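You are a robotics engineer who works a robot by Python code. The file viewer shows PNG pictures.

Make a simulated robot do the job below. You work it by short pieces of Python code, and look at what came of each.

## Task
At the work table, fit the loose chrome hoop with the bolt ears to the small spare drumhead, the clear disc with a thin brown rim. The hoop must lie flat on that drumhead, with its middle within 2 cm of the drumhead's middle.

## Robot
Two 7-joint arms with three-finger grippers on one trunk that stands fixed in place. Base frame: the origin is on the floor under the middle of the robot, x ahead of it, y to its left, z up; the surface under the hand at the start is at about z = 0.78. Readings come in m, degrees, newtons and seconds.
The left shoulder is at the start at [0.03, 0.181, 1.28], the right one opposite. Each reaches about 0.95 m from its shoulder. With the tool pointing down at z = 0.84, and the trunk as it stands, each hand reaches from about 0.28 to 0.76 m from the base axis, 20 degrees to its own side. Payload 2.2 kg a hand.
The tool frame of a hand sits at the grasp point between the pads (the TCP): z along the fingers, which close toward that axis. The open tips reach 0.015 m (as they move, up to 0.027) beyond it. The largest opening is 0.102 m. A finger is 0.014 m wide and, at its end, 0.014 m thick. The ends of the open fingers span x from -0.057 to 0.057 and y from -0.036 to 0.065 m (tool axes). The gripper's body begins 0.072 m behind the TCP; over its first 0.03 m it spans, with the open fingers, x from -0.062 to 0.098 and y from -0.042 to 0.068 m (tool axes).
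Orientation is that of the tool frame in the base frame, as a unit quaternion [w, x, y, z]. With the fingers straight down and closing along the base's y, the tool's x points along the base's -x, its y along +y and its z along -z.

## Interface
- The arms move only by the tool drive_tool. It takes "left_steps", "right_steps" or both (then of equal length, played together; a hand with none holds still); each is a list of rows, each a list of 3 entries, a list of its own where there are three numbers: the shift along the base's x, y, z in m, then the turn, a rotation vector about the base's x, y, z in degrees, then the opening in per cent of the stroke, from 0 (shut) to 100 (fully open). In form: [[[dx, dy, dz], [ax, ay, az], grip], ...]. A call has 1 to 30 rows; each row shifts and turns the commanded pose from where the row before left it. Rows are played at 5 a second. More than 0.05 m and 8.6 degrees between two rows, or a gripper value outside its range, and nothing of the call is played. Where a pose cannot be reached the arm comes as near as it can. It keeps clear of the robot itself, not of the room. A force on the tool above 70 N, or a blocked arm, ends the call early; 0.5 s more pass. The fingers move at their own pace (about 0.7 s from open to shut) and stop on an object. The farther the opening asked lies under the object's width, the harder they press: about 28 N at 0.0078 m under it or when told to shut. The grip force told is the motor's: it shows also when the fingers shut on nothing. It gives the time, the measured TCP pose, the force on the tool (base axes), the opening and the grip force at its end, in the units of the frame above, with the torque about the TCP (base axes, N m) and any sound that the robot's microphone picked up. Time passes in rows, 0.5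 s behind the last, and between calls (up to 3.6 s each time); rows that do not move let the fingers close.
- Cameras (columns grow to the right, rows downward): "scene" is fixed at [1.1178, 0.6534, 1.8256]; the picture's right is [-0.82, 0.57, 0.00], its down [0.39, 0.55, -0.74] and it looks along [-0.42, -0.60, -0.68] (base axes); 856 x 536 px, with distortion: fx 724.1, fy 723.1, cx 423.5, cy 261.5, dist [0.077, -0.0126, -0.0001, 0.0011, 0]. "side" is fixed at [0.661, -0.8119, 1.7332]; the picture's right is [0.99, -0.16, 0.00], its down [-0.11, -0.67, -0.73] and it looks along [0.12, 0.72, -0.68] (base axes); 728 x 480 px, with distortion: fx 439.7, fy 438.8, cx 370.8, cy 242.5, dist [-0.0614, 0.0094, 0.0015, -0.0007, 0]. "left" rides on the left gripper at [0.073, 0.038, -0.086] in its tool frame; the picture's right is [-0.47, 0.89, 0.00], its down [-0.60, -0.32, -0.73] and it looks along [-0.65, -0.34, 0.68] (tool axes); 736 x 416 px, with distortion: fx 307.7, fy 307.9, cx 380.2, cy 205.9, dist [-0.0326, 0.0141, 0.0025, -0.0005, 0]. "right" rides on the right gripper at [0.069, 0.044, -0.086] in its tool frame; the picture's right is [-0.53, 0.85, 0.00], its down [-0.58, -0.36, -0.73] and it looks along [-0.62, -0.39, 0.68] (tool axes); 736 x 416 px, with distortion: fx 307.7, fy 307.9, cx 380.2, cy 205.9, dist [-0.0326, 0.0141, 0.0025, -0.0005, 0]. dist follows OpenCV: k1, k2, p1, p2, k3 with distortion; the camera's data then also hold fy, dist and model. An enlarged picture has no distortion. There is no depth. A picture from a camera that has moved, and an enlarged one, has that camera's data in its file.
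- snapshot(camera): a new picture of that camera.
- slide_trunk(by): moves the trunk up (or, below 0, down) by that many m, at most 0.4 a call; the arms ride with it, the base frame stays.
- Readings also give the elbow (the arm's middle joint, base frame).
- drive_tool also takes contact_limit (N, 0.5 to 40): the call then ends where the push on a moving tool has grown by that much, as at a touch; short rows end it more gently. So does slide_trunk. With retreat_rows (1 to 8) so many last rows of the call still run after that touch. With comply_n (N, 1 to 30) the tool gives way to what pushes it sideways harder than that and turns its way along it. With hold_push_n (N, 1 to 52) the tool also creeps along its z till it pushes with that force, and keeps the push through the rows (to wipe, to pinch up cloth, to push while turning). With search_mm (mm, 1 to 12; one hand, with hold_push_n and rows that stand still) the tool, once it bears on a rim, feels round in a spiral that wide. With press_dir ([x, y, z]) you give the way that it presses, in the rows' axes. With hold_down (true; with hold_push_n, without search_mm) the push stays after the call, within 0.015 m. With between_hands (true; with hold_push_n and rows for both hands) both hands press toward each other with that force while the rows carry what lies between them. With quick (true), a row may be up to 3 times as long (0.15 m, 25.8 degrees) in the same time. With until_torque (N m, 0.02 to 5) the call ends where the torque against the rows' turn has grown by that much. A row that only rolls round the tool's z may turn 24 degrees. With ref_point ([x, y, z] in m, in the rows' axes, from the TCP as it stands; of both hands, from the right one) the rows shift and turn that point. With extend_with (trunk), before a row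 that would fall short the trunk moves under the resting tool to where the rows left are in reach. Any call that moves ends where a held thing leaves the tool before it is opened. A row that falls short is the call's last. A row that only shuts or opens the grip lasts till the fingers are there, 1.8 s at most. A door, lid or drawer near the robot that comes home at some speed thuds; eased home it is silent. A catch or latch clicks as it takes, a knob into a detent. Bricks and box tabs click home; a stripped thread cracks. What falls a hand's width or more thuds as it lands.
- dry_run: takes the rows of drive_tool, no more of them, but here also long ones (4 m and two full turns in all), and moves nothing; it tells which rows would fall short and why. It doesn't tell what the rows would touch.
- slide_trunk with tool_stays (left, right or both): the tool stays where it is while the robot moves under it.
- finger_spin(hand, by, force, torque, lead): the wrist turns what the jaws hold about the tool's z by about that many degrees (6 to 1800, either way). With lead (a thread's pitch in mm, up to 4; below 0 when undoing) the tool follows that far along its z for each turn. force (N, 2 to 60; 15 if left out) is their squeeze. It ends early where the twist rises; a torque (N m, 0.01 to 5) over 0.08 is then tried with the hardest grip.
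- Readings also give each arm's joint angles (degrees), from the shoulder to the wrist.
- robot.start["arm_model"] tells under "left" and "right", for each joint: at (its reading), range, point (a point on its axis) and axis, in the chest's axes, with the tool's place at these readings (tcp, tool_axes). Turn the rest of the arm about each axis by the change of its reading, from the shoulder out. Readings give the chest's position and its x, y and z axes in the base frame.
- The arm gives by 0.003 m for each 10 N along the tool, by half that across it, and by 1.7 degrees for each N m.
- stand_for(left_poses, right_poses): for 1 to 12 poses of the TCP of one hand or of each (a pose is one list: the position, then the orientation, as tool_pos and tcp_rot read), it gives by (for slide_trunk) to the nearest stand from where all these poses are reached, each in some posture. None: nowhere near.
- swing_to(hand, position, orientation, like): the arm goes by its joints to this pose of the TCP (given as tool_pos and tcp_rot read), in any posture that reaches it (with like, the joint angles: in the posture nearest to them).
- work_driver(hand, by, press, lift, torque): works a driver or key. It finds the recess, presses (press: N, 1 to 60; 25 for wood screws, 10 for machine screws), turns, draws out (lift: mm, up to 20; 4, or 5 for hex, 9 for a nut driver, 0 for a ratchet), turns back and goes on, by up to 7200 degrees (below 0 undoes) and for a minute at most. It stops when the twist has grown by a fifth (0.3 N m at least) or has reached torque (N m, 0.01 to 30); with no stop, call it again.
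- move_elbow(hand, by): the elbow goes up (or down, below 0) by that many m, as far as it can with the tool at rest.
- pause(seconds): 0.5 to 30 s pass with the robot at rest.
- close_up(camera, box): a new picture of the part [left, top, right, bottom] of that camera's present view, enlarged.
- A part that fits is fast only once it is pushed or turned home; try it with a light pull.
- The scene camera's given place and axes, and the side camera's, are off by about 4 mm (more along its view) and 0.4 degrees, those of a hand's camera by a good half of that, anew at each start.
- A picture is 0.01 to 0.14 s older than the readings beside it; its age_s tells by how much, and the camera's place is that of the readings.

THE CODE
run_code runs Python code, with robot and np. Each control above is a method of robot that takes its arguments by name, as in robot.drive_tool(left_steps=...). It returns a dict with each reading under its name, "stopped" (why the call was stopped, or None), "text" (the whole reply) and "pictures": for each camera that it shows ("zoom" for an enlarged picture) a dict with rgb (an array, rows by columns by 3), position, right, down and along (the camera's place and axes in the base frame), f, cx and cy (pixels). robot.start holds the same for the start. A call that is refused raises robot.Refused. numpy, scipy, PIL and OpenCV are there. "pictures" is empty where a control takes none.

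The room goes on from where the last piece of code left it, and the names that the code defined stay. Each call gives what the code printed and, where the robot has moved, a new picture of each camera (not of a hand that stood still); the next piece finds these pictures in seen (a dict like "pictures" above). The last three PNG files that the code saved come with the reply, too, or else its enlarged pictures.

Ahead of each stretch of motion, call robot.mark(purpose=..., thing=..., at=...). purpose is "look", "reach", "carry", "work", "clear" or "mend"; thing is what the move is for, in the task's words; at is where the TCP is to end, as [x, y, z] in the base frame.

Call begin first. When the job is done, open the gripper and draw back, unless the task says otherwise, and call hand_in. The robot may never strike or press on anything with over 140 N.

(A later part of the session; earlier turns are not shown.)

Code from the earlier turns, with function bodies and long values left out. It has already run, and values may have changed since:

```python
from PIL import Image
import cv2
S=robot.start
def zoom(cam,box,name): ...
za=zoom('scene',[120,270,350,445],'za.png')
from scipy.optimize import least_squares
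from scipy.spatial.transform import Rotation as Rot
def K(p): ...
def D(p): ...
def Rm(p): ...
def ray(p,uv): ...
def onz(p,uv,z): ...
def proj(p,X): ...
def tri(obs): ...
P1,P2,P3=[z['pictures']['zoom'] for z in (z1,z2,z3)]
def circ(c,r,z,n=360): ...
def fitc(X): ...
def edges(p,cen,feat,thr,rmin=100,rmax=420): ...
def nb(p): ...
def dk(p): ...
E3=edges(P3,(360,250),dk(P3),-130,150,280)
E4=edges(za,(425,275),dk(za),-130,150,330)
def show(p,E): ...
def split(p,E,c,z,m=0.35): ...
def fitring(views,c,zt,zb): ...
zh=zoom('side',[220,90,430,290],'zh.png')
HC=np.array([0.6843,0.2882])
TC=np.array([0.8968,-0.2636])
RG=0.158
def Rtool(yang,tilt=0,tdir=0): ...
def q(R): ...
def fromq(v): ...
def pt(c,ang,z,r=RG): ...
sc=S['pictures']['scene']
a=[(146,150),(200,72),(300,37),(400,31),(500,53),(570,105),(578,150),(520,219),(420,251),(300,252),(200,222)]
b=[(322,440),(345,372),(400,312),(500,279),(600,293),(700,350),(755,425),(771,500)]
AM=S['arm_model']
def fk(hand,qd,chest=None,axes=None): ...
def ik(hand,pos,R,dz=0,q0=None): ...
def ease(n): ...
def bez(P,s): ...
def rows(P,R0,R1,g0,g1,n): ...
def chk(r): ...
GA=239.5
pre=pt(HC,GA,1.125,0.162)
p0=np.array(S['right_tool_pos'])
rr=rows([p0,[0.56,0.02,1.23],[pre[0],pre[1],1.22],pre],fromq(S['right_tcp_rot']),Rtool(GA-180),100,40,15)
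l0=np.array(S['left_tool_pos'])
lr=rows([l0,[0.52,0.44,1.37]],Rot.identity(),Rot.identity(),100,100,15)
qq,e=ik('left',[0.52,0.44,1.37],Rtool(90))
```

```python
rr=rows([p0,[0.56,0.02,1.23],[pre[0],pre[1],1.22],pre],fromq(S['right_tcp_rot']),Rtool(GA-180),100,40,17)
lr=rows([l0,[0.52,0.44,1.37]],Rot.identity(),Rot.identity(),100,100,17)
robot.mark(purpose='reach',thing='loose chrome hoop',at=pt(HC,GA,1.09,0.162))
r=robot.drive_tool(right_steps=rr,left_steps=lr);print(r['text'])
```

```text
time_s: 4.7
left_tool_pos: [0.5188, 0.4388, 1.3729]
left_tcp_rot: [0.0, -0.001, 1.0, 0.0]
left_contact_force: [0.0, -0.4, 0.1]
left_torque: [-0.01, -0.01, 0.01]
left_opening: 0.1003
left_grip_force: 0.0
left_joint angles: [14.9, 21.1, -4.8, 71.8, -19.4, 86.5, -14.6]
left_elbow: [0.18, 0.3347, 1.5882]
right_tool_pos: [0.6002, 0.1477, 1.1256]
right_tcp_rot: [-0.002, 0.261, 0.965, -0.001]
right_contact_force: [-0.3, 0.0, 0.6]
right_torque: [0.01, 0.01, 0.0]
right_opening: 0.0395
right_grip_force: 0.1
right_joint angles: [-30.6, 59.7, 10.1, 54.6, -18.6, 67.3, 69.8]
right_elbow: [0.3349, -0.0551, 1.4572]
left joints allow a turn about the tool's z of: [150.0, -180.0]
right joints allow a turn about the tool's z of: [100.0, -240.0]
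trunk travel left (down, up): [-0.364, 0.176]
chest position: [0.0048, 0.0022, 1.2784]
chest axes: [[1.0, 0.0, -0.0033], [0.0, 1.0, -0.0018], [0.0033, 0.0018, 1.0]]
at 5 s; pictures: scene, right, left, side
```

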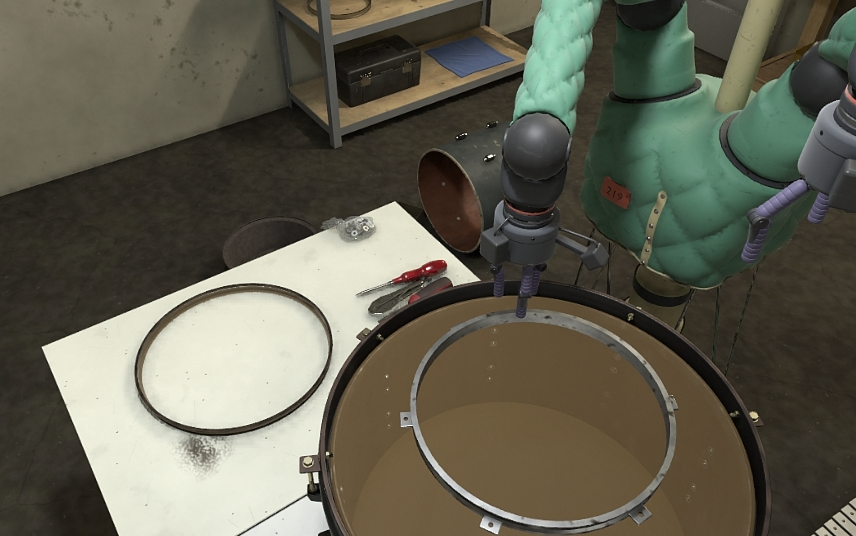

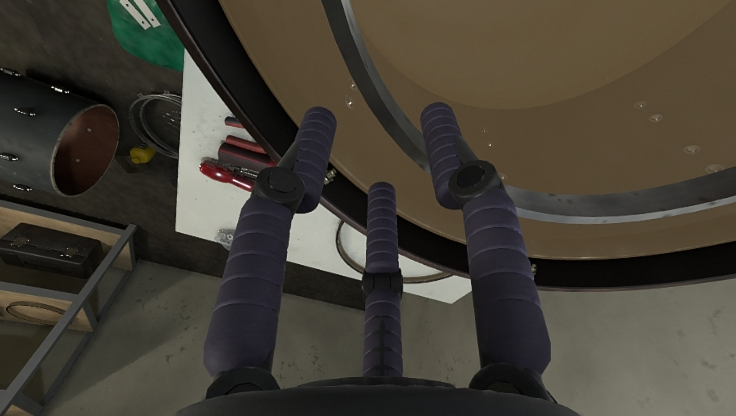

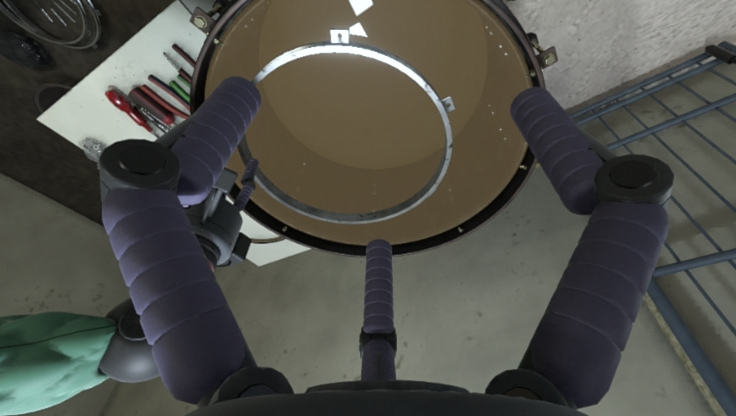

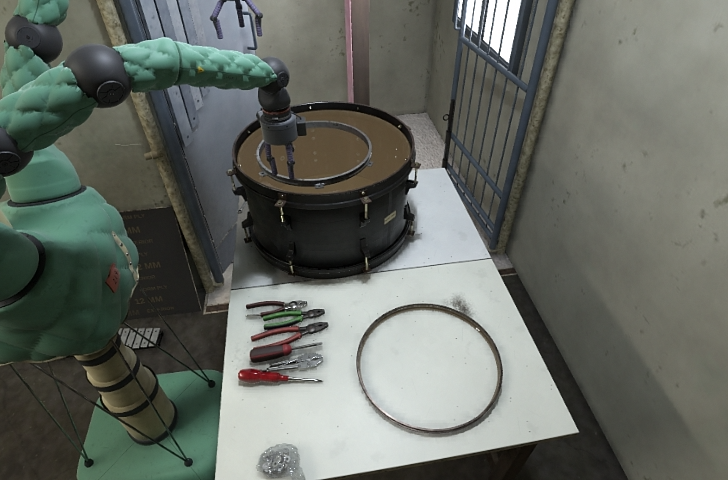

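```python
def overlay(p,curves,name,scale=2):
    im=cv2.resize(p['rgb'],None,fx=scale,fy=scale,interpolation=cv2.INTER_CUBIC)
    for X,col in curves:
        X=np.array(X,float).reshape(-1,3);c=(X-p['position'])@Rm(p).T
        X=X[(c[:,2]>0.01)&(np.hypot(c[:,0],c[:,1])<1.6*c[:,2])]
        if len(X)==0: continue
        for u,v in proj(p,X): cv2.circle(im,(int(round((u+.5)*scale-.5)),int(round((v+.5)*scale-.5))),1 if len(X)>10 else 3,col,-1)
    Image.fromarray(im).save(name)
def hoopc(c,zb,n=360): return [(circ(c,0.1546,zb,n),(255,0,0)),(circ(c,0.1546,zb+0.0206,n),(0,255,0)),(circ(c,0.1615,zb+0.0206,n),(0,255,255))]
def tips(r,L=0.027):
    R=fromq(r['right_tcp_rot']);rad=r['right_opening']/2+0.007
    return np.array(r['right_tool_pos'])+R.apply([[rad*np.cos(a),rad*np.sin(a),L] for a in np.radians([90,210,330])])
cv=hoopc(HC,1.0614)+[(tips(r),(255,255,0))]
overlay(seen['right'],cv,'o1.png')
p=robot.close_up(camera='scene',box=[460,260,590,345])['pictures']['zoom'];overlay(p,cv,'o2.png',1)
p=robot.close_up(camera='side',box=[240,140,330,200])['pictures']['zoom'];overlay(p,cv,'o3.png',1)
hov=seen['right']
```

```text
at 5 s; pictures: o1.png, o2.png, o3.png
```

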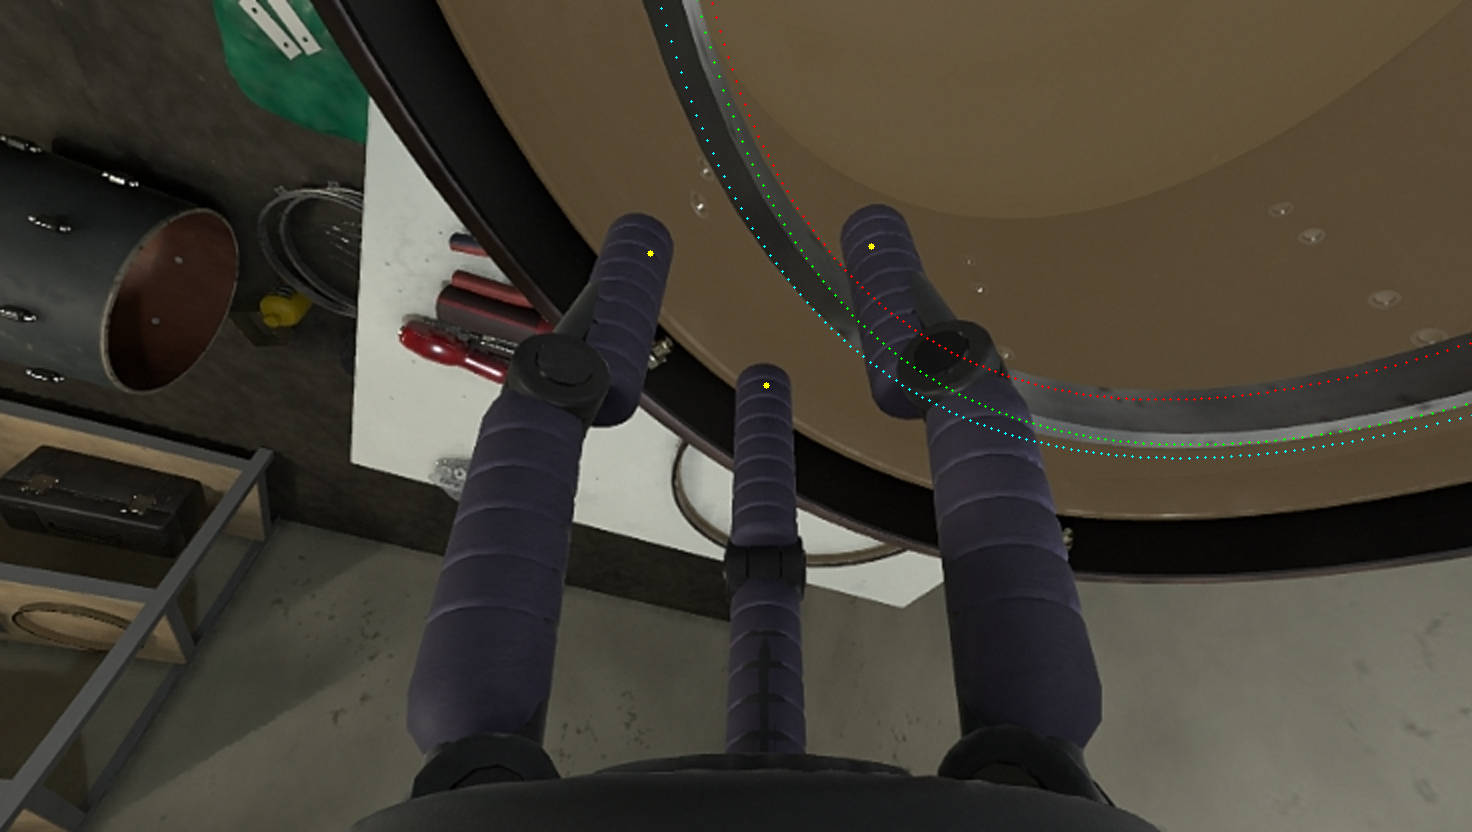

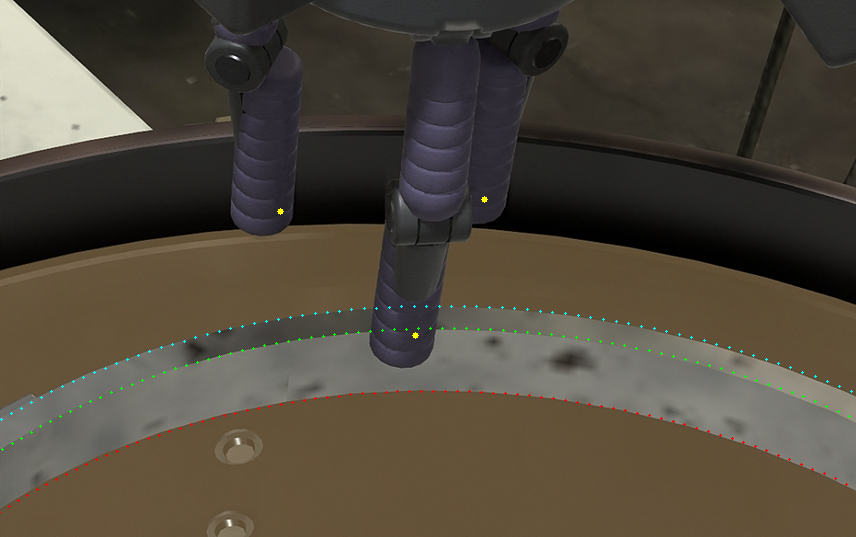

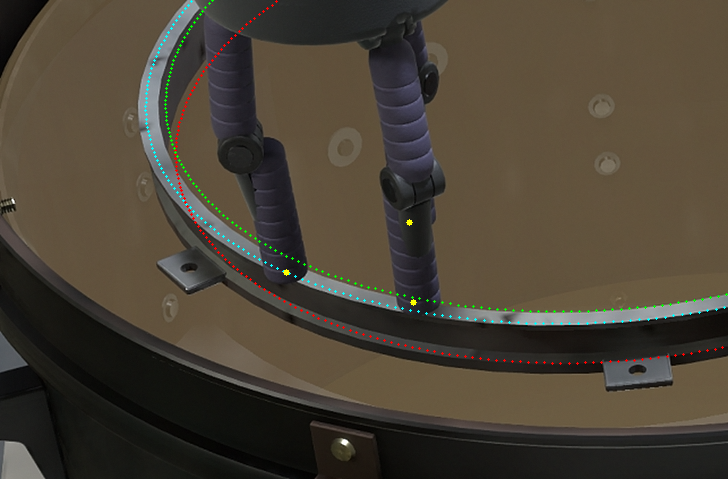

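```python
robot.mark(purpose='reach',thing='loose chrome hoop',at=pt(HC,GA,1.088,0.162))
st=[[[0.0003,0.0002,-0.005],[0,0,0],40]]*5+[[[0,0,-0.004],[0,0,0],40],[[0,0,-0.003],[0,0,0],40]]+[[[0,0,-0.0012],[0,0,0],40]]*10
r=robot.drive_tool(right_steps=st,contact_limit=3);print(r['text'])
```

```text
time_s: 8.2
left_tool_pos: [0.5189, 0.439, 1.3731]
left_tcp_rot: [0.0, -0.001, 1.0, -0.001]
left_contact_force: [-0.6, 0.7, 1.1]
left_torque: [0.03, 0.01, 0.03]
left_opening: 0.1003
left_grip_force: 0.0
left_joint angles: [14.9, 21.1, -4.8, 71.8, -19.4, 86.7, -14.7]
left_elbow: [0.18, 0.3347, 1.5882]
right_tool_pos: [0.6005, 0.1493, 1.0895]
right_tcp_rot: [-0.002, 0.261, 0.965, 0.0]
right_contact_force: [0.3, 0.7, -0.7]
right_torque: [-0.03, -0.01, -0.03]
right_opening: 0.0395
right_grip_force: 0.2
right_joint angles: [-29.6, 61.7, 11.4, 54.3, -19.2, 64.1, 70.1]
right_elbow: [0.339, -0.0575, 1.4378]
right joints allow a turn about the tool's z of: [100.0, -240.0]
trunk travel left (down, up): [-0.364, 0.176]
chest position: [0.0051, 0.0024, 1.2783]
chest axes: [[1.0, 0.0, -0.0036], [0.0, 1.0, -0.002], [0.0036, 0.002, 1.0]]
stopped in row 15 (right hand): the force on the tool changed by as much as was asked; the commanded pose now lies on the row's line, as far along as the tool got
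at 8 s; pictures: scene, right, side
```

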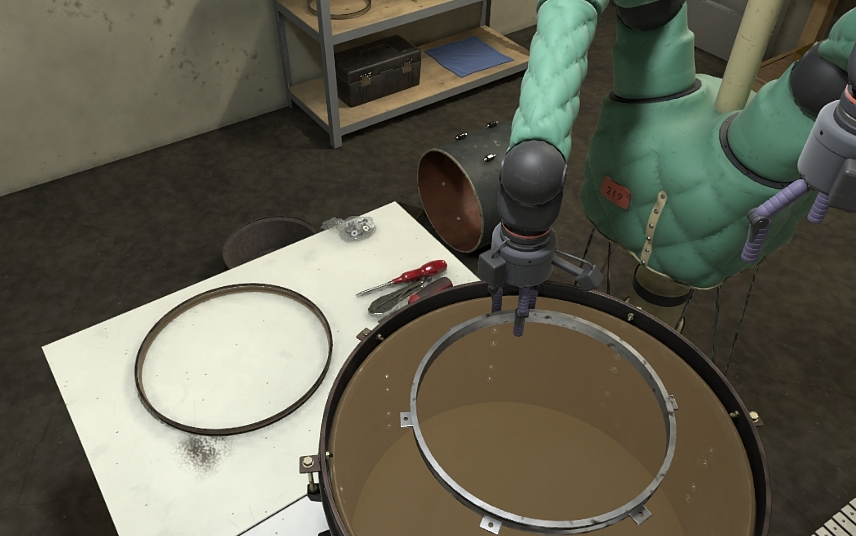

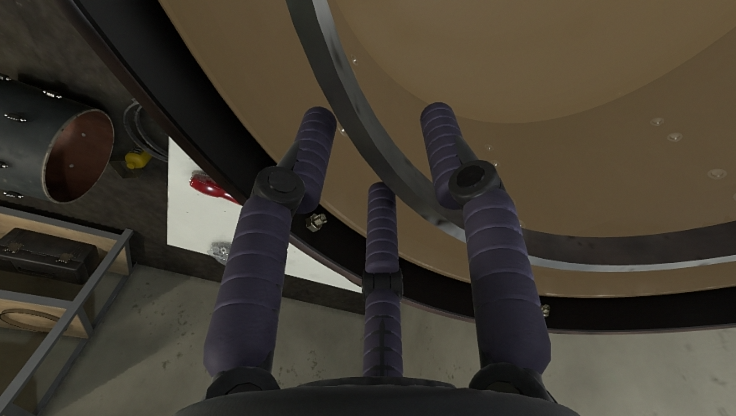

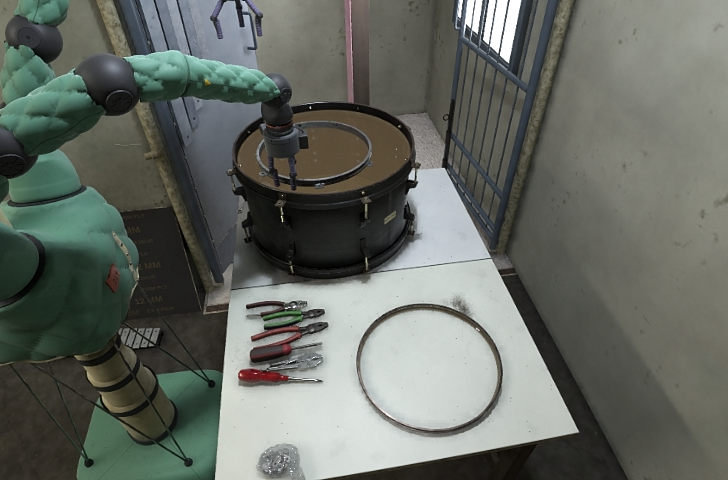

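```python
robot.mark(purpose='reach',thing='loose chrome hoop',at=r['right_tool_pos'])
r=robot.drive_tool(right_steps=[[[0,0,0],[0,0,0],0],[[0,0,0],[0,0,0],0]]);print(r['text'])
G0=r
ga=zoom('right',[260,60,520,260],'ga.png')
gb=zoom('side',[250,150,320,200],'gb.png')
gc=zoom('scene',[380,280,720,536],'gc.png')
```

```text
time_s: 9.4
left_tool_pos: [0.5188, 0.439, 1.3732]
left_tcp_rot: [0.0, -0.001, 1.0, -0.001]
left_contact_force: [-0.8, 0.6, 0.8]
left_mean force: [-0.22, 0.12, 0.03]
left_torque: [0.01, -0.01, 0.0]
left_opening: 0.1003
left_grip_force: 0.0
left_joint angles: [14.9, 21.0, -4.8, 71.8, -19.4, 86.6, -14.7]
left_elbow: [0.18, 0.3347, 1.5882]
right_tool_pos: [0.603, 0.1497, 1.0885]
right_tcp_rot: [-0.001, 0.269, 0.963, 0.001]
right_contact_force: [1.6, -0.5, -0.4]
right_mean force: [0.55, -0.39, 0.33]
right_torque: [0.01, -0.01, -0.28]
right_opening: 0.0082
right_grip_force: 27.4
right_joint angles: [-29.6, 61.7, 11.5, 54.3, -19.2, 63.9, 71.0]
right_elbow: [0.339, -0.0575, 1.4378]
right joints allow a turn about the tool's z of: [100.0, -240.0]
trunk travel left (down, up): [-0.364, 0.176]
chest position: [0.0052, 0.0023, 1.2783]
chest axes: [[1.0, 0.0, -0.0037], [0.0, 1.0, -0.002], [0.0037, 0.002, 1.0]]
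at 9 s; pictures: scene, right, side, ga.png, gb.png, gc.png
```

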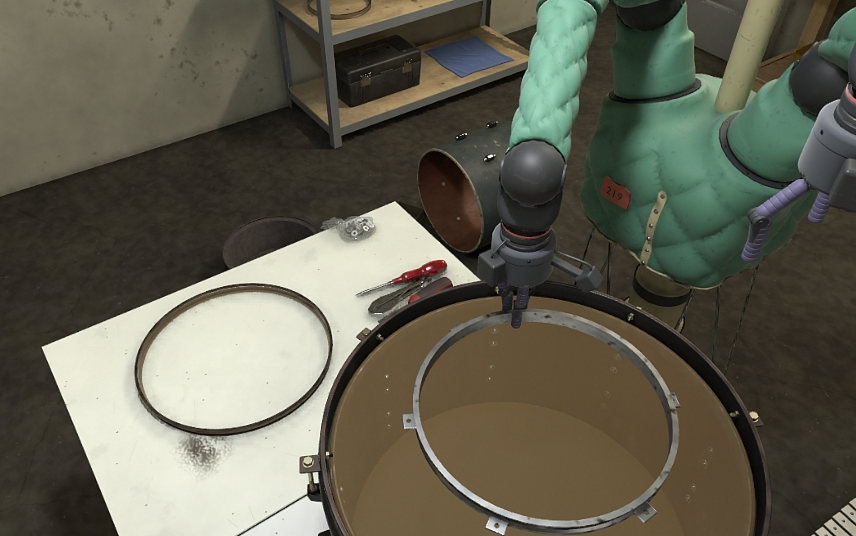

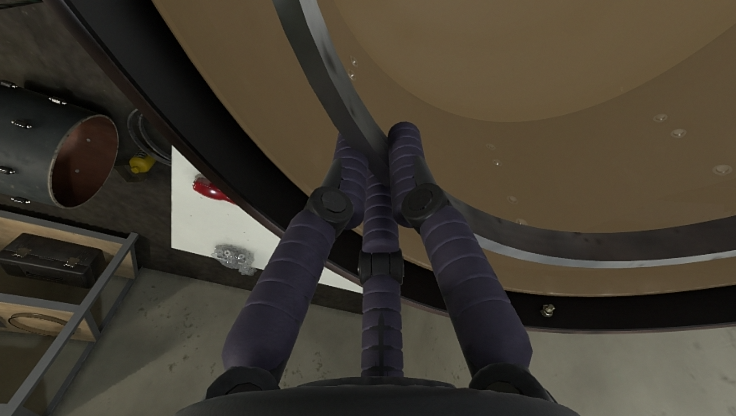

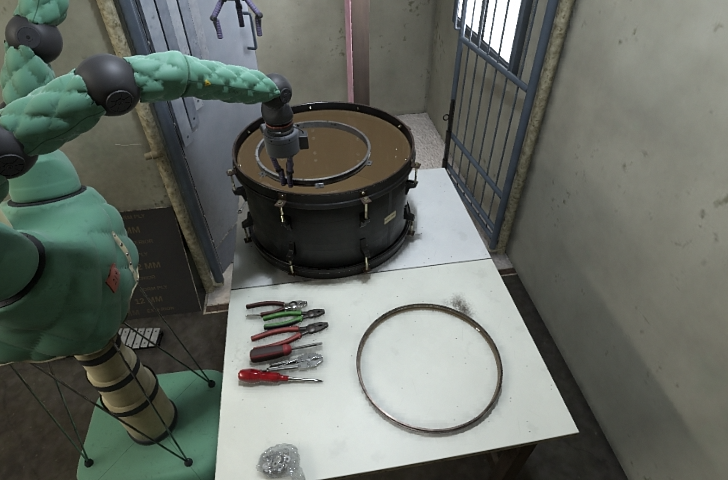

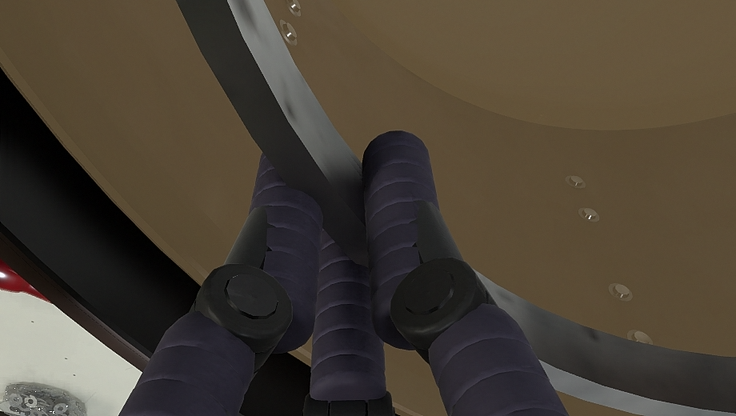

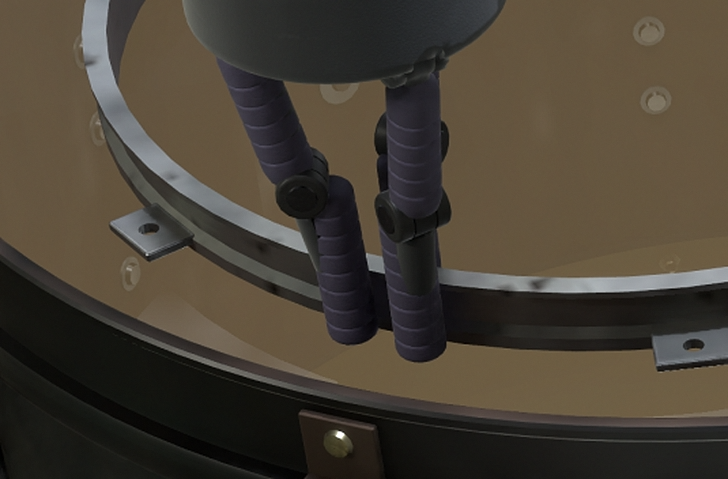

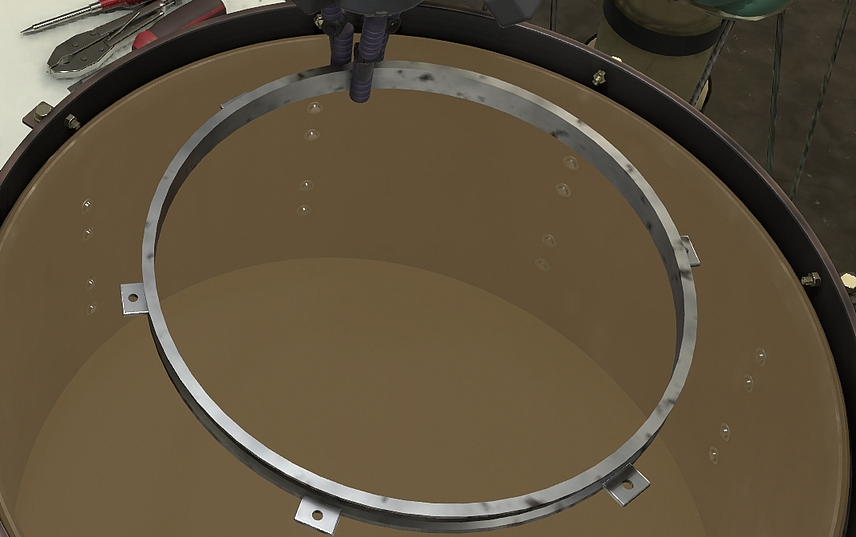

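```python
robot.mark(purpose='carry',thing='loose chrome hoop',at=[0.603,0.150,1.149])
st=rows([[0,0,0],[0,0,0.06]],Rot.identity(),Rot.identity(),0,0,8)
r=robot.drive_tool(right_steps=st);print(r['text'])
G1=r
ga=zoom('right',[260,60,520,260],'ga.png')
gb=zoom('side',[240,100,390,200],'gb.png')
gc=zoom('scene',[380,260,720,536],'gc.png')
```

```text
time_s: 11.6
left_tool_pos: [0.519, 0.4391, 1.3731]
left_tcp_rot: [0.0, -0.001, 1.0, -0.001]
left_contact_force: [-0.5, -0.7, -0.1]
left_torque: [0.0, 0.0, -0.03]
left_opening: 0.1003
left_grip_force: 0.1
left_joint angles: [14.9, 21.0, -4.8, 71.8, -19.4, 86.6, -14.7]
left_elbow: [0.18, 0.3347, 1.5882]
right_tool_pos: [0.6009, 0.1491, 1.1485]
right_tcp_rot: [-0.001, 0.263, 0.965, -0.001]
right_contact_force: [0.2, -0.4, -4.9]
right_torque: [-0.55, 0.28, 0.0]
right_opening: 0.0082
right_grip_force: 28.1
right_joint angles: [-31.2, 58.8, 9.2, 53.7, -18.2, 69.8, 69.8]
right_elbow: [0.3271, -0.0585, 1.465]
right joints allow a turn about the tool's z of: [100.0, -240.0]
trunk travel left (down, up): [-0.364, 0.176]
chest position: [0.0061, 0.0038, 1.2784]
chest axes: [[1.0, 0.0, -0.0039], [0.0, 1.0, -0.0022], [0.0039, 0.0022, 1.0]]
at 12 s; pictures: scene, right, side, ga.png, gb.png, gc.png
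```

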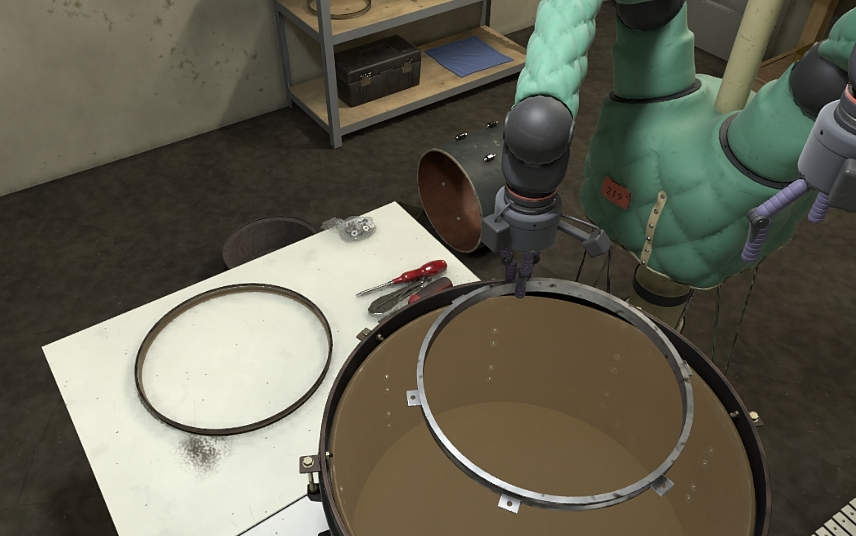

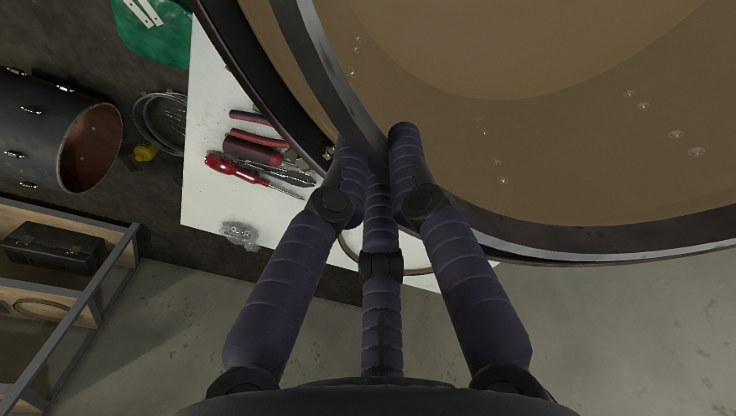

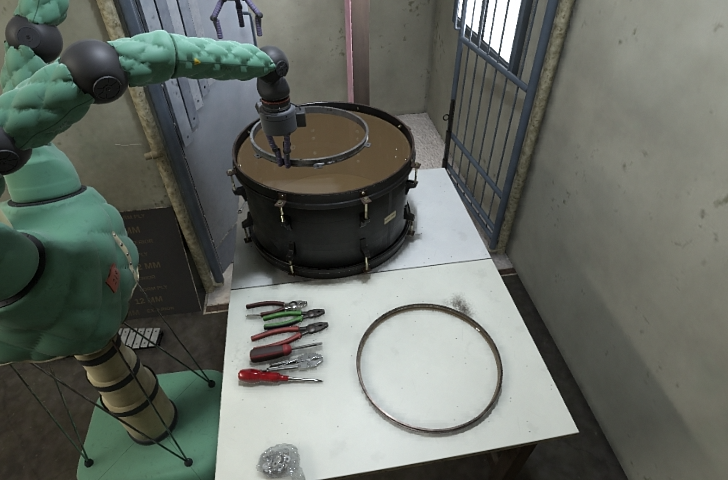

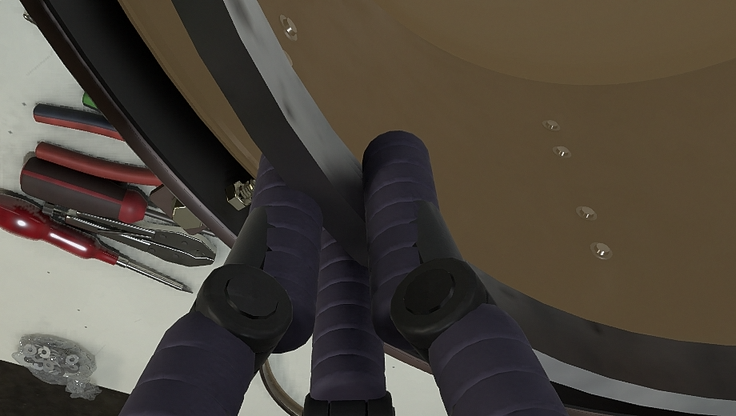

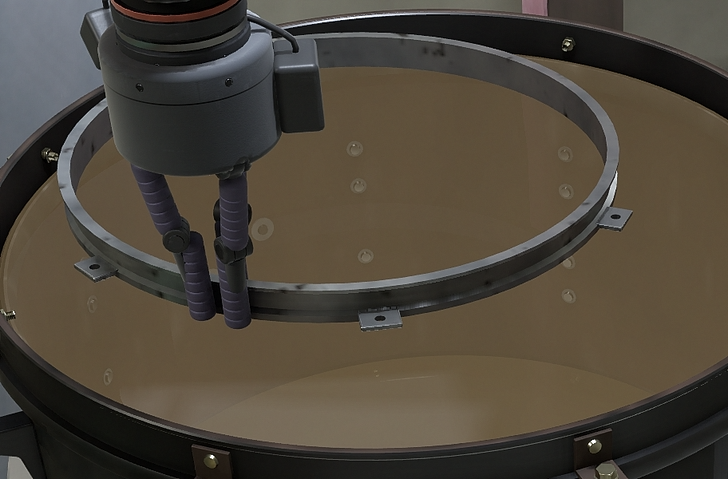

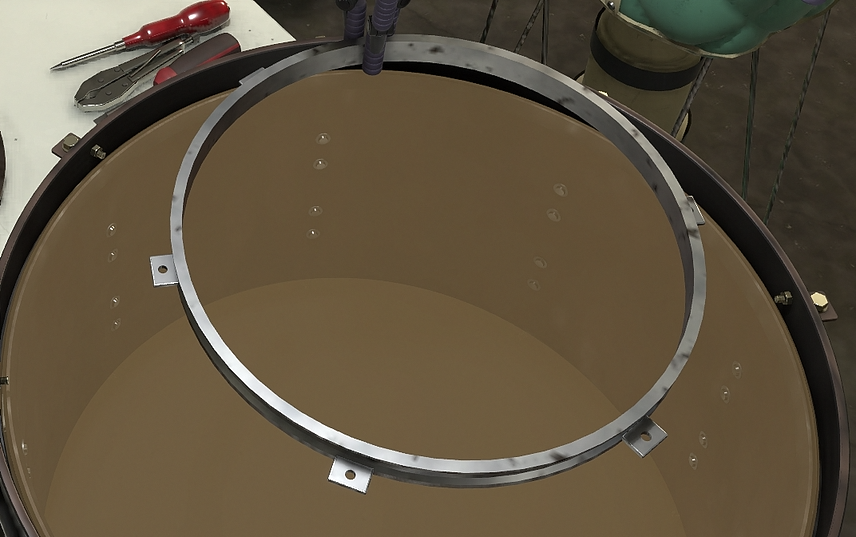

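```python
RE=0.1685
def ear(a): return np.array([RE*np.cos(np.radians(a)),RE*np.sin(np.radians(a)),0.0055])
def fitpose(obs,c0,yaw0=0):
    def f(x):
        R=Rot.from_rotvec(x[3:]);return np.concatenate([(proj(p,x[:3]+R.apply(ear(a)))[0]-uv)/p['f']*1000 for p,a,uv in obs])
    s=least_squares(f,[*c0,0,0,np.radians(yaw0)]);return s.x[:3],Rot.from_rotvec(s.x[3:]),s.fun.round(1)
c,R,e=fitpose([(P1,330,(127,293)),(P1,30,(305,513)),(P1,90,(617,490)),(P2,210,(119,352)),(P2,270,(387,413)),(P2,330,(625,306))],[0.68,0.29,1.06])
print(c.round(4),R.as_euler('xyz',degrees=True).round(2),e)
c,R,e=fitpose([(gc,330,(163,269)),(gc,30,(350,474.5)),(gc,90,(645,436.5)),(gb,210,(94,266.5)),(gb,270,(380,318)),(gb,330,(615.5,216.5))],[0.68,0.29,1.12])
print(c.round(4),R.as_euler('xyz',degrees=True).round(2),e)
Rt=fromq(r['right_tcp_rot']);pT=np.array(r['right_tool_pos'])
cT=Rt.inv().apply(c-pT);RhT=Rt.inv()*R
print('in tool',cT.round(4),RhT.apply([0,0,1]).round(4))
# ear outer corners at rest
for uv in [(115,280),(117,309),(282,517),(319,531),(613,509),(640,487)]:
    X=onz(P1,uv,1.067)[0];print(np.hypot(*(X[:2]-HC)).round(4),end=' ')
```

```text
[0.6833 0.2877 1.0605] [-0.58  0.02 -0.37] [ 0.5 -0.9 -0.   0.3  0.5  0.1  0.3 -0.1  0.2  0.1  0.9  0.6]
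[0.6749 0.29   1.1136] [-2.75  1.38  2.85] [ 0.  -1.1  0.2  0.2  0.8  0.3  0.4  0.   0.2 -0.1  0.8  1. ]
in tool [0.0077 0.159  0.0345] [ 0.0077  0.0508 -0.9987]
0.1752 0.1753 0.1757 0.1747 0.1751 0.1746
at 12 s; pictures: none, as the robot has not moved
```

```python
Rend=Rtool(-8,2.5,-2)
pend=np.array([TC[0],TC[1],1.02])-Rend.apply(cT)
print(pend,(Rend*RhT).apply([0,0,1]))
PP=[pT,[0.635,0.06,1.205],[pend[0],pend[1],1.23],pend]
cr=rows(PP,Rt,Rend,0,0,26);chk(cr)
p=pT.copy();Rr=Rt
for i,(d,a,g) in enumerate(cr):
    p=p+d;Rr=Rot.from_rotvec(np.radians(a))*Rr
    X=p+Rr.apply(cT)+(Rr*RhT).apply(circ((0,0),0.176,0,72))
    dr=np.hypot(X[:,0]-0.713,X[:,1]-0.316)-0.30;dz=X[:,2]-1.086
    print(i,p.round(3),round(float(np.hypot(np.maximum(dr,0),np.maximum(dz,0)).min()),3),end=' | ')
print(robot.dry_run(right_steps=cr)['text'])
```

```text
[ 0.73691425 -0.24903055  1.04757099] [0.00779948 0.00207593 0.99996743]
26 0.03265729304442754 3.8898420519095724
0 [0.601 0.148 1.149] 0.019 | 1 [0.603 0.144 1.151] 0.021 | 2 [0.605 0.138 1.155] 0.025 | 3 [0.608 0.13  1.159] 0.029 | 4 [0.613 0.118 1.164] 0.035 | 5 [0.618 0.102 1.169] 0.041 | 6 [0.625 0.083 1.175] 0.047 | 7 [0.632 0.061 1.18 ] 0.053 | 8 [0.641 0.036 1.184] 0.058 | 9 [0.651 0.008 1.188] 0.062 | 10 [ 0.661 -0.022  1.19 ] 0.065 | 11 [ 0.671 -0.052  1.19 ] 0.066 | 12 [ 0.682 -0.083  1.188] 0.065 | 13 [ 0.692 -0.113  1.183] 0.061 | 14 [ 0.701 -0.142  1.176] 0.056 | 15 [ 0.71  -0.167  1.167] 0.048 | 16 [ 0.717 -0.189  1.155] 0.043 | 17 [ 0.723 -0.208  1.141] 0.054 | 18 [ 0.728 -0.223  1.126] 0.073 | 19 [ 0.732 -0.233  1.111] 0.091 | 20 [ 0.734 -0.241  1.095] 0.106 | 21 [ 0.736 -0.245  1.08 ] 0.117 | 22 [ 0.737 -0.248  1.067] 0.124 | 23 [ 0.737 -0.249  1.057] 0.129 | 24 [ 0.737 -0.249  1.05 ] 0.131 | 25 [ 0.737 -0.249  1.048] 0.132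 | every row is in reach
at 12 s; pictures: scene, side
```

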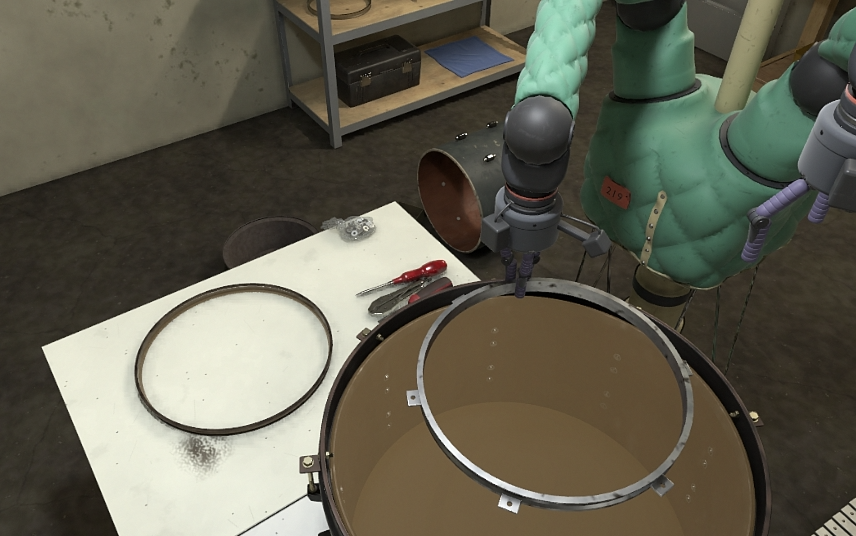

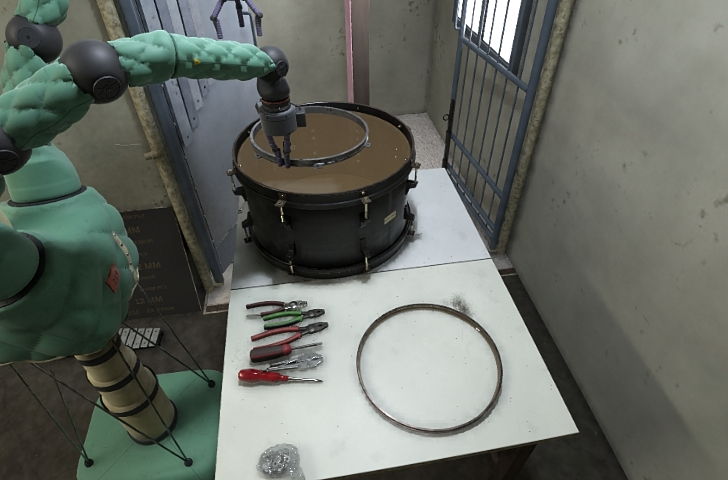

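```python
robot.mark(purpose='carry',thing='loose chrome hoop',at=[float(pend[0]),float(pend[1]),0.858])
r=robot.drive_tool(right_steps=cr);print(r['text'])
tq=np.hypot(*r['right_torque'][:2])
if r['stopped'] is None and 0.007<r['right_opening']<0.0095 and tq>0.5:
    r=robot.slide_trunk(by=-0.19);print(r['text'])
```

```text
time_s: 17.9
left_tool_pos: [0.519, 0.4383, 1.3733]
left_tcp_rot: [0.0, -0.001, 1.0, 0.0]
left_contact_force: [0.1, -0.2, -0.6]
left_torque: [-0.02, -0.05, -0.01]
left_opening: 0.1003
left_grip_force: 0.0
left_joint angles: [15.1, 21.0, -4.8, 71.8, -19.3, 86.6, -14.9]
left_elbow: [0.18, 0.3391, 1.5897]
right_tool_pos: [0.7369, -0.2488, 1.0475]
right_tcp_rot: [0.016, 0.754, 0.657, 0.015]
right_contact_force: [0.2, 0.1, -3.9]
right_torque: [0.06, 0.68, 0.02]
right_opening: 0.0082
right_grip_force: 28.3
right_joint angles: [5.2, 63.9, 6.2, 40.6, -21.9, 66.0, 100.5]
right_elbow: [0.3856, -0.2507, 1.3727]
right joints allow a turn about the tool's z of: [70.0, -270.0]
trunk travel left (down, up): [-0.364, 0.176]
chest position: [0.0044, 0.0005, 1.2778]
chest axes: [[1.0, 0.0, -0.0044], [0.0, 1.0, -0.0005], [0.0044, 0.0005, 1.0]]
time_s: 21.1
left_tool_pos: [0.5188, 0.4386, 1.1827]
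left_tcp_rot: [0.0, -0.001, 1.0, 0.0]
left_contact_force: [-0.1, -1.0, -0.9]
left_torque: [-0.05, -0.02, -0.03]
left_opening: 0.1003
left_grip_force: 0.1
left_joint angles: [15.0, 19.4, -1.4, 70.0, -19.3, 86.6, -14.9]
left_elbow: [0.1829, 0.3387, 1.4005]
right_tool_pos: [0.7368, -0.2489, 0.8585]
right_tcp_rot: [0.015, 0.754, 0.657, 0.014]
right_contact_force: [-0.9, 0.0, -3.5]
right_torque: [0.04, 0.64, 0.0]
right_opening: 0.0082
right_grip_force: 27.8
right_joint angles: [5.2, 63.0, 9.9, 36.7, -21.7, 67.2, 100.0]
right_elbow: [0.3853, -0.2451, 1.1755]
trunk travel left (down, up): [-0.174, 0.366]
chest position: [0.0061, 0.0, 1.0893]
chest axes: [[1.0, 0.0, -0.0044], [0.0, 1.0, -0.0005], [0.0044, 0.0005, 1.0]]
at 21 s; pictures: scene, right, left, side
```

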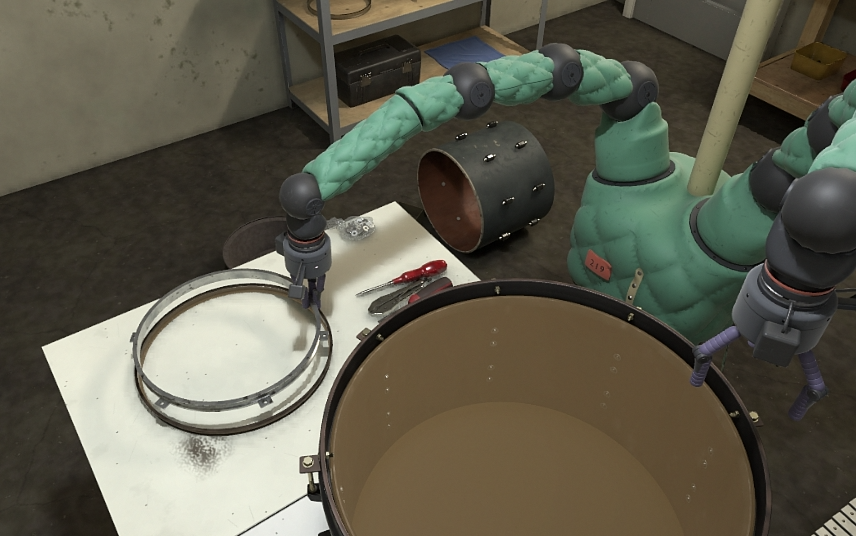

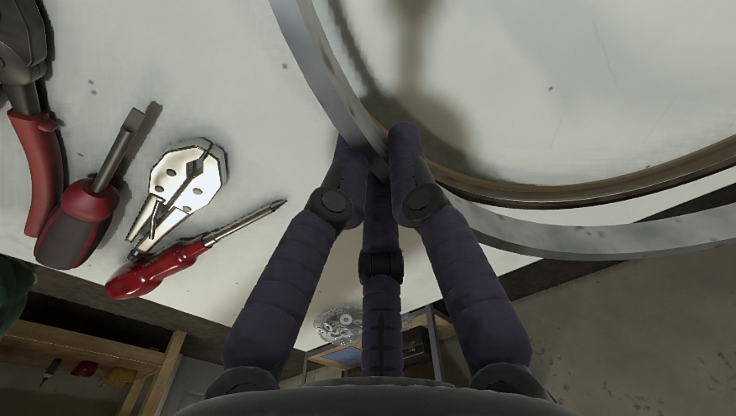

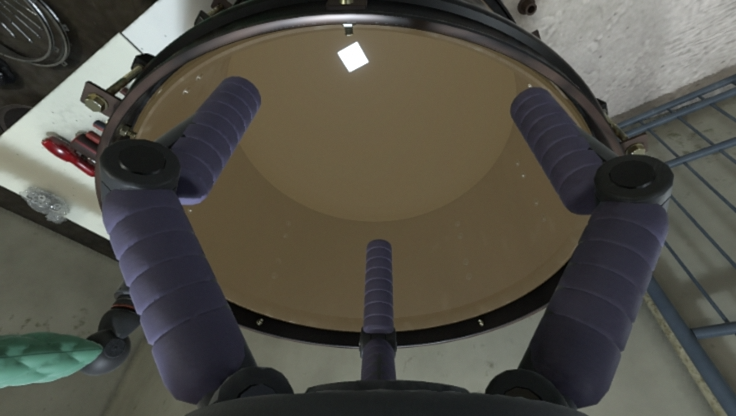

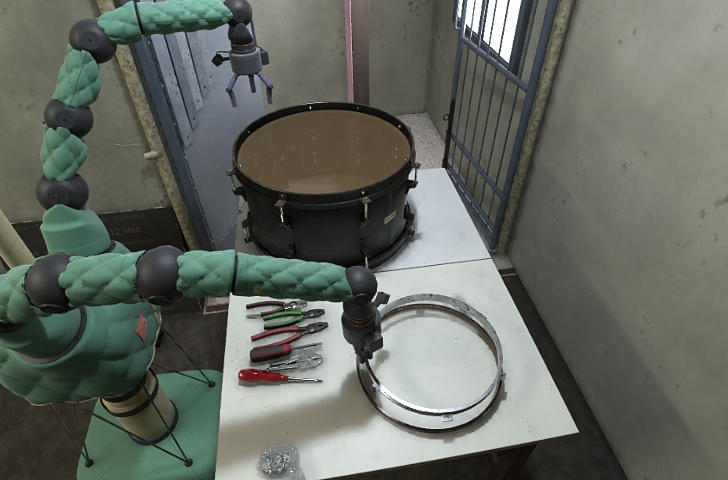

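```python
ha=zoom('scene',[120,260,350,445],'ha.png')
hb=zoom('side',[340,285,520,440],'hb.png')
Rt=fromq(r['right_tcp_rot']);pT=np.array(r['right_tool_pos'])
c=pT+Rt.apply(cT);Rh=Rt*RhT
print(c,Rh.as_euler('ZYX',degrees=True))
for a in range(30,360,60):
    X=c+Rh.apply(ear(a));print(a,proj(ha,X).round(1),proj(hb,X).round(1))
overlay(seen['right'],[(circ(TC,0.170,0.7939),(0,255,0)),(circ(TC,0.179,0.7939),(0,255,255)),(circ(TC,0.170,0.778),(255,0,0))],'o1.png')
```

```text
[ 0.89664088 -0.26318139  0.83052115] [-6.44976435e+01  8.22555544e-03 -6.68682725e-01]
30 [[148.7 221. ]] [[578.3 284.8]]
90 [[225.6 412.7]] [[516.8 102.3]]
150 [[519.6 409.5]] [[327.4  35.5]]
210 [[689.  215.2]] [[168.7 125.1]]
270 [[583.3  52.6]] [[187.1 314.3]]
330 [[333.3  55.3]] [[409.1 411.1]]
at 21 s; pictures: ha.png, hb.png, o1.png
```

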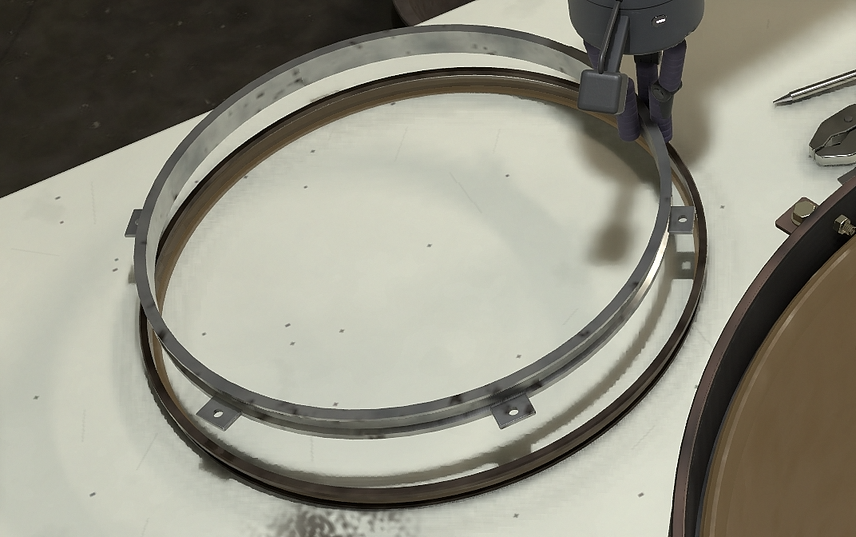

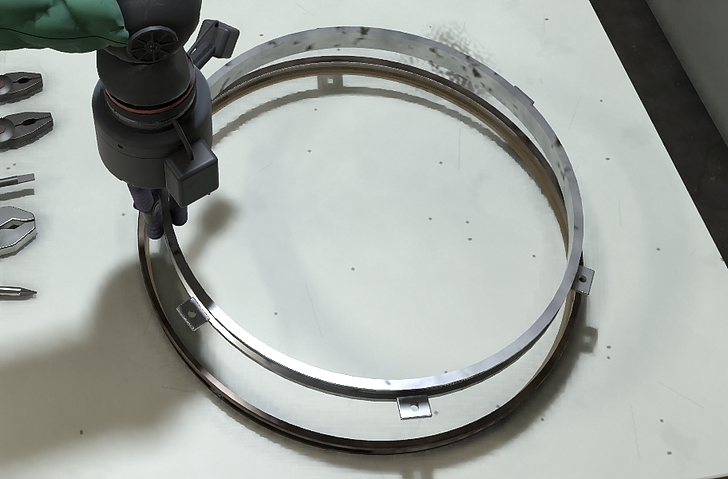

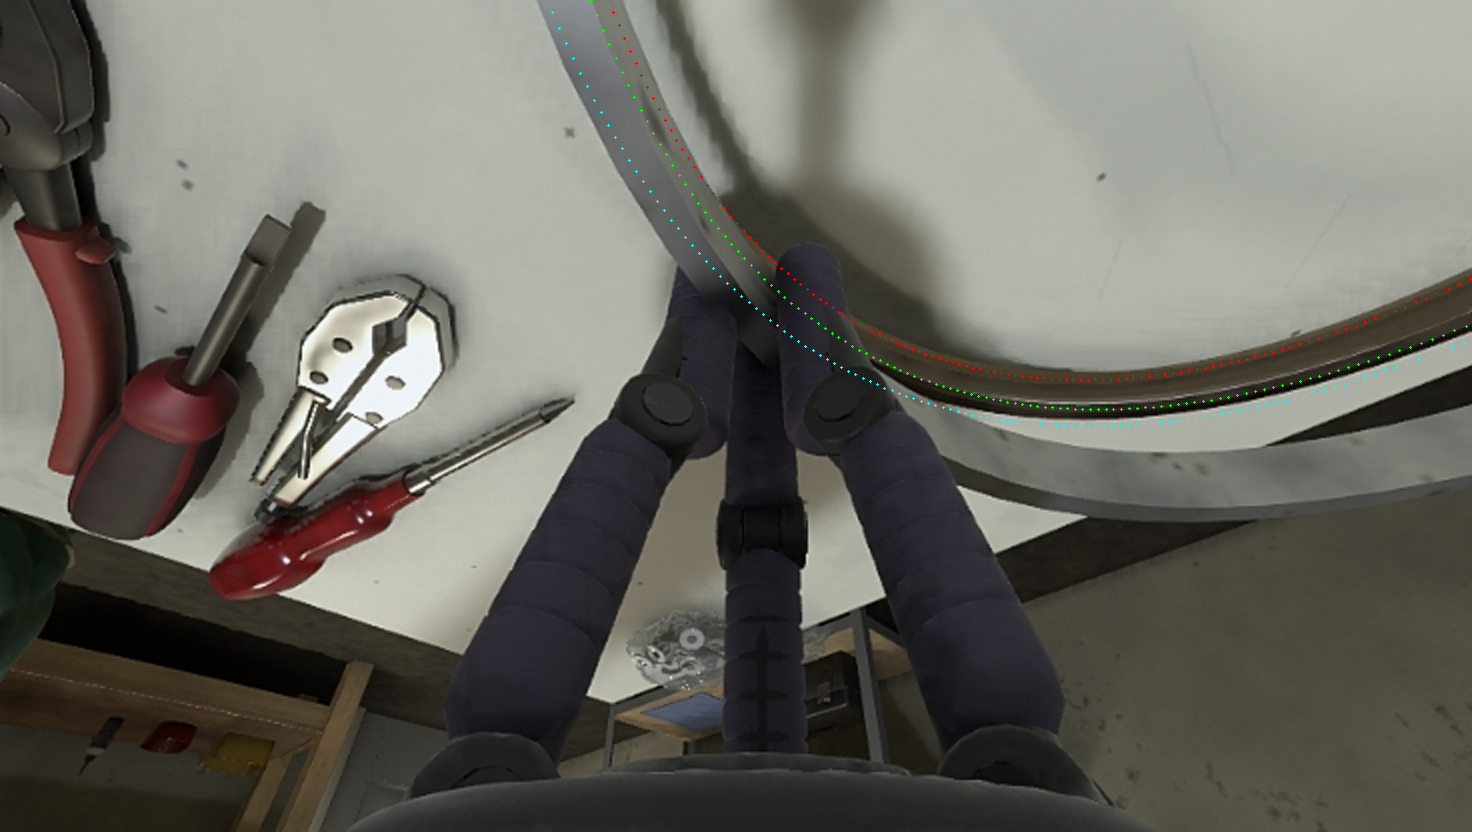

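```python
obs=[(ha,90,(218.5,413.5)),(ha,150,(513.5,412)),(ha,210,(682,219.5)),(hb,30,(583,279)),(hb,270,(192,314)),(hb,330,(414,407))]
c,R,e=fitpose(obs,[0.9,-0.26,0.83],-64)
print(c.round(4),R.apply([0,0,1]).round(4),R.as_euler('ZYX',degrees=True).round(2),e)
# bring the two fixed cameras into one frame by the specks on the table
sp=[((429.5,245.5),(352.5,269)),((342,331),(430.5,218.5)),((288,325),(469.5,239)),((292.5,343.5),(467.5,222)),((518.5,356.5),(309.5,151)),((335.5,404.5),(441,162.5)),((507.5,176),(275.5,313))]
dd=[]
for a,b in sp:
    A=onz(ha,a,0.778)[0];B=onz(hb,b,0.778)[0];dd.append(A-B);print(A.round(4),(A-B).round(4),tri([(ha,a),(hb,b)]))
dm=np.median(dd,0)
def fix(p):
    p=dict(p);s=-0.5 if p['position'][1]>0 else 0.5;p['position']=p['position']+s*dm;return p
c,R,e=fitpose([(fix(p),a,uv) for p,a,uv in obs],[0.9,-0.26,0.83],-64)
print(c.round(4),R.apply([0,0,1]).round(4),e)
hd=fitring([(fix(P3),E3),(fix(za),E4)],(0.9,-0.25),0.795,0.78);print(hd)
hc=zoom('right',[430,110,736,283],'hc.png')
```

```text
[ 0.9007 -0.2618  0.8319] [-0.0086  0.0024  1.    ] [-64.41  -0.34   0.38] [-0.1 -0.3  0.4 -0.   1.3  0.3  0.6  0.3  0.2 -0.6  0.4  0.5]
[ 0.888  -0.2908  0.778 ] [ 0.0012 -0.0038  0.    ] (array([ 0.8874, -0.2885,  0.7801]), [0.0011, 0.0011])
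[ 0.9625 -0.257   0.778 ] [ 0.0006 -0.0041  0.    ] (array([ 0.9621, -0.2545,  0.7804]), [0.0009, 0.0009])
[ 0.9885 -0.281   0.778 ] [ 0.001  -0.0045  0.    ] (array([ 0.9878, -0.2782,  0.7806]), [0.0011, 0.0011])
[ 0.9917 -0.2654  0.778 ] [ 0.0008 -0.0043  0.    ] (array([ 0.9911, -0.2627,  0.7805]), [0.001, 0.001])
[ 0.8807 -0.1752  0.778 ] [ 0.0014 -0.0033  0.    ] (array([ 0.88  , -0.1734,  0.7798]), [0.0012, 0.0012])
[ 0.988  -0.2059  0.778 ] [ 0.0009 -0.0041  0.    ] (array([ 0.9874, -0.2035,  0.7804]), [0.001, 0.001])
[ 0.8192 -0.3177  0.778 ] [ 0.0011 -0.0037 -0.    ] (array([ 0.8188, -0.3154,  0.7801]), [0.0011, 0.0011])
[ 0.9005 -0.2634  0.8297] [-0.0064  0.0158  0.9999] [-0.2 -0.1 -0.   0.1  0.1 -0.1 -0.4 -0.  -0.1  0.   0.3 -0. ]
(array([ 0.8968, -0.2637,  0.7923,  0.7751,  0.1708,  0.1785,  0.1781]), np.float64(0.0005112598515987637))
at 21 s; pictures: hc.png
```

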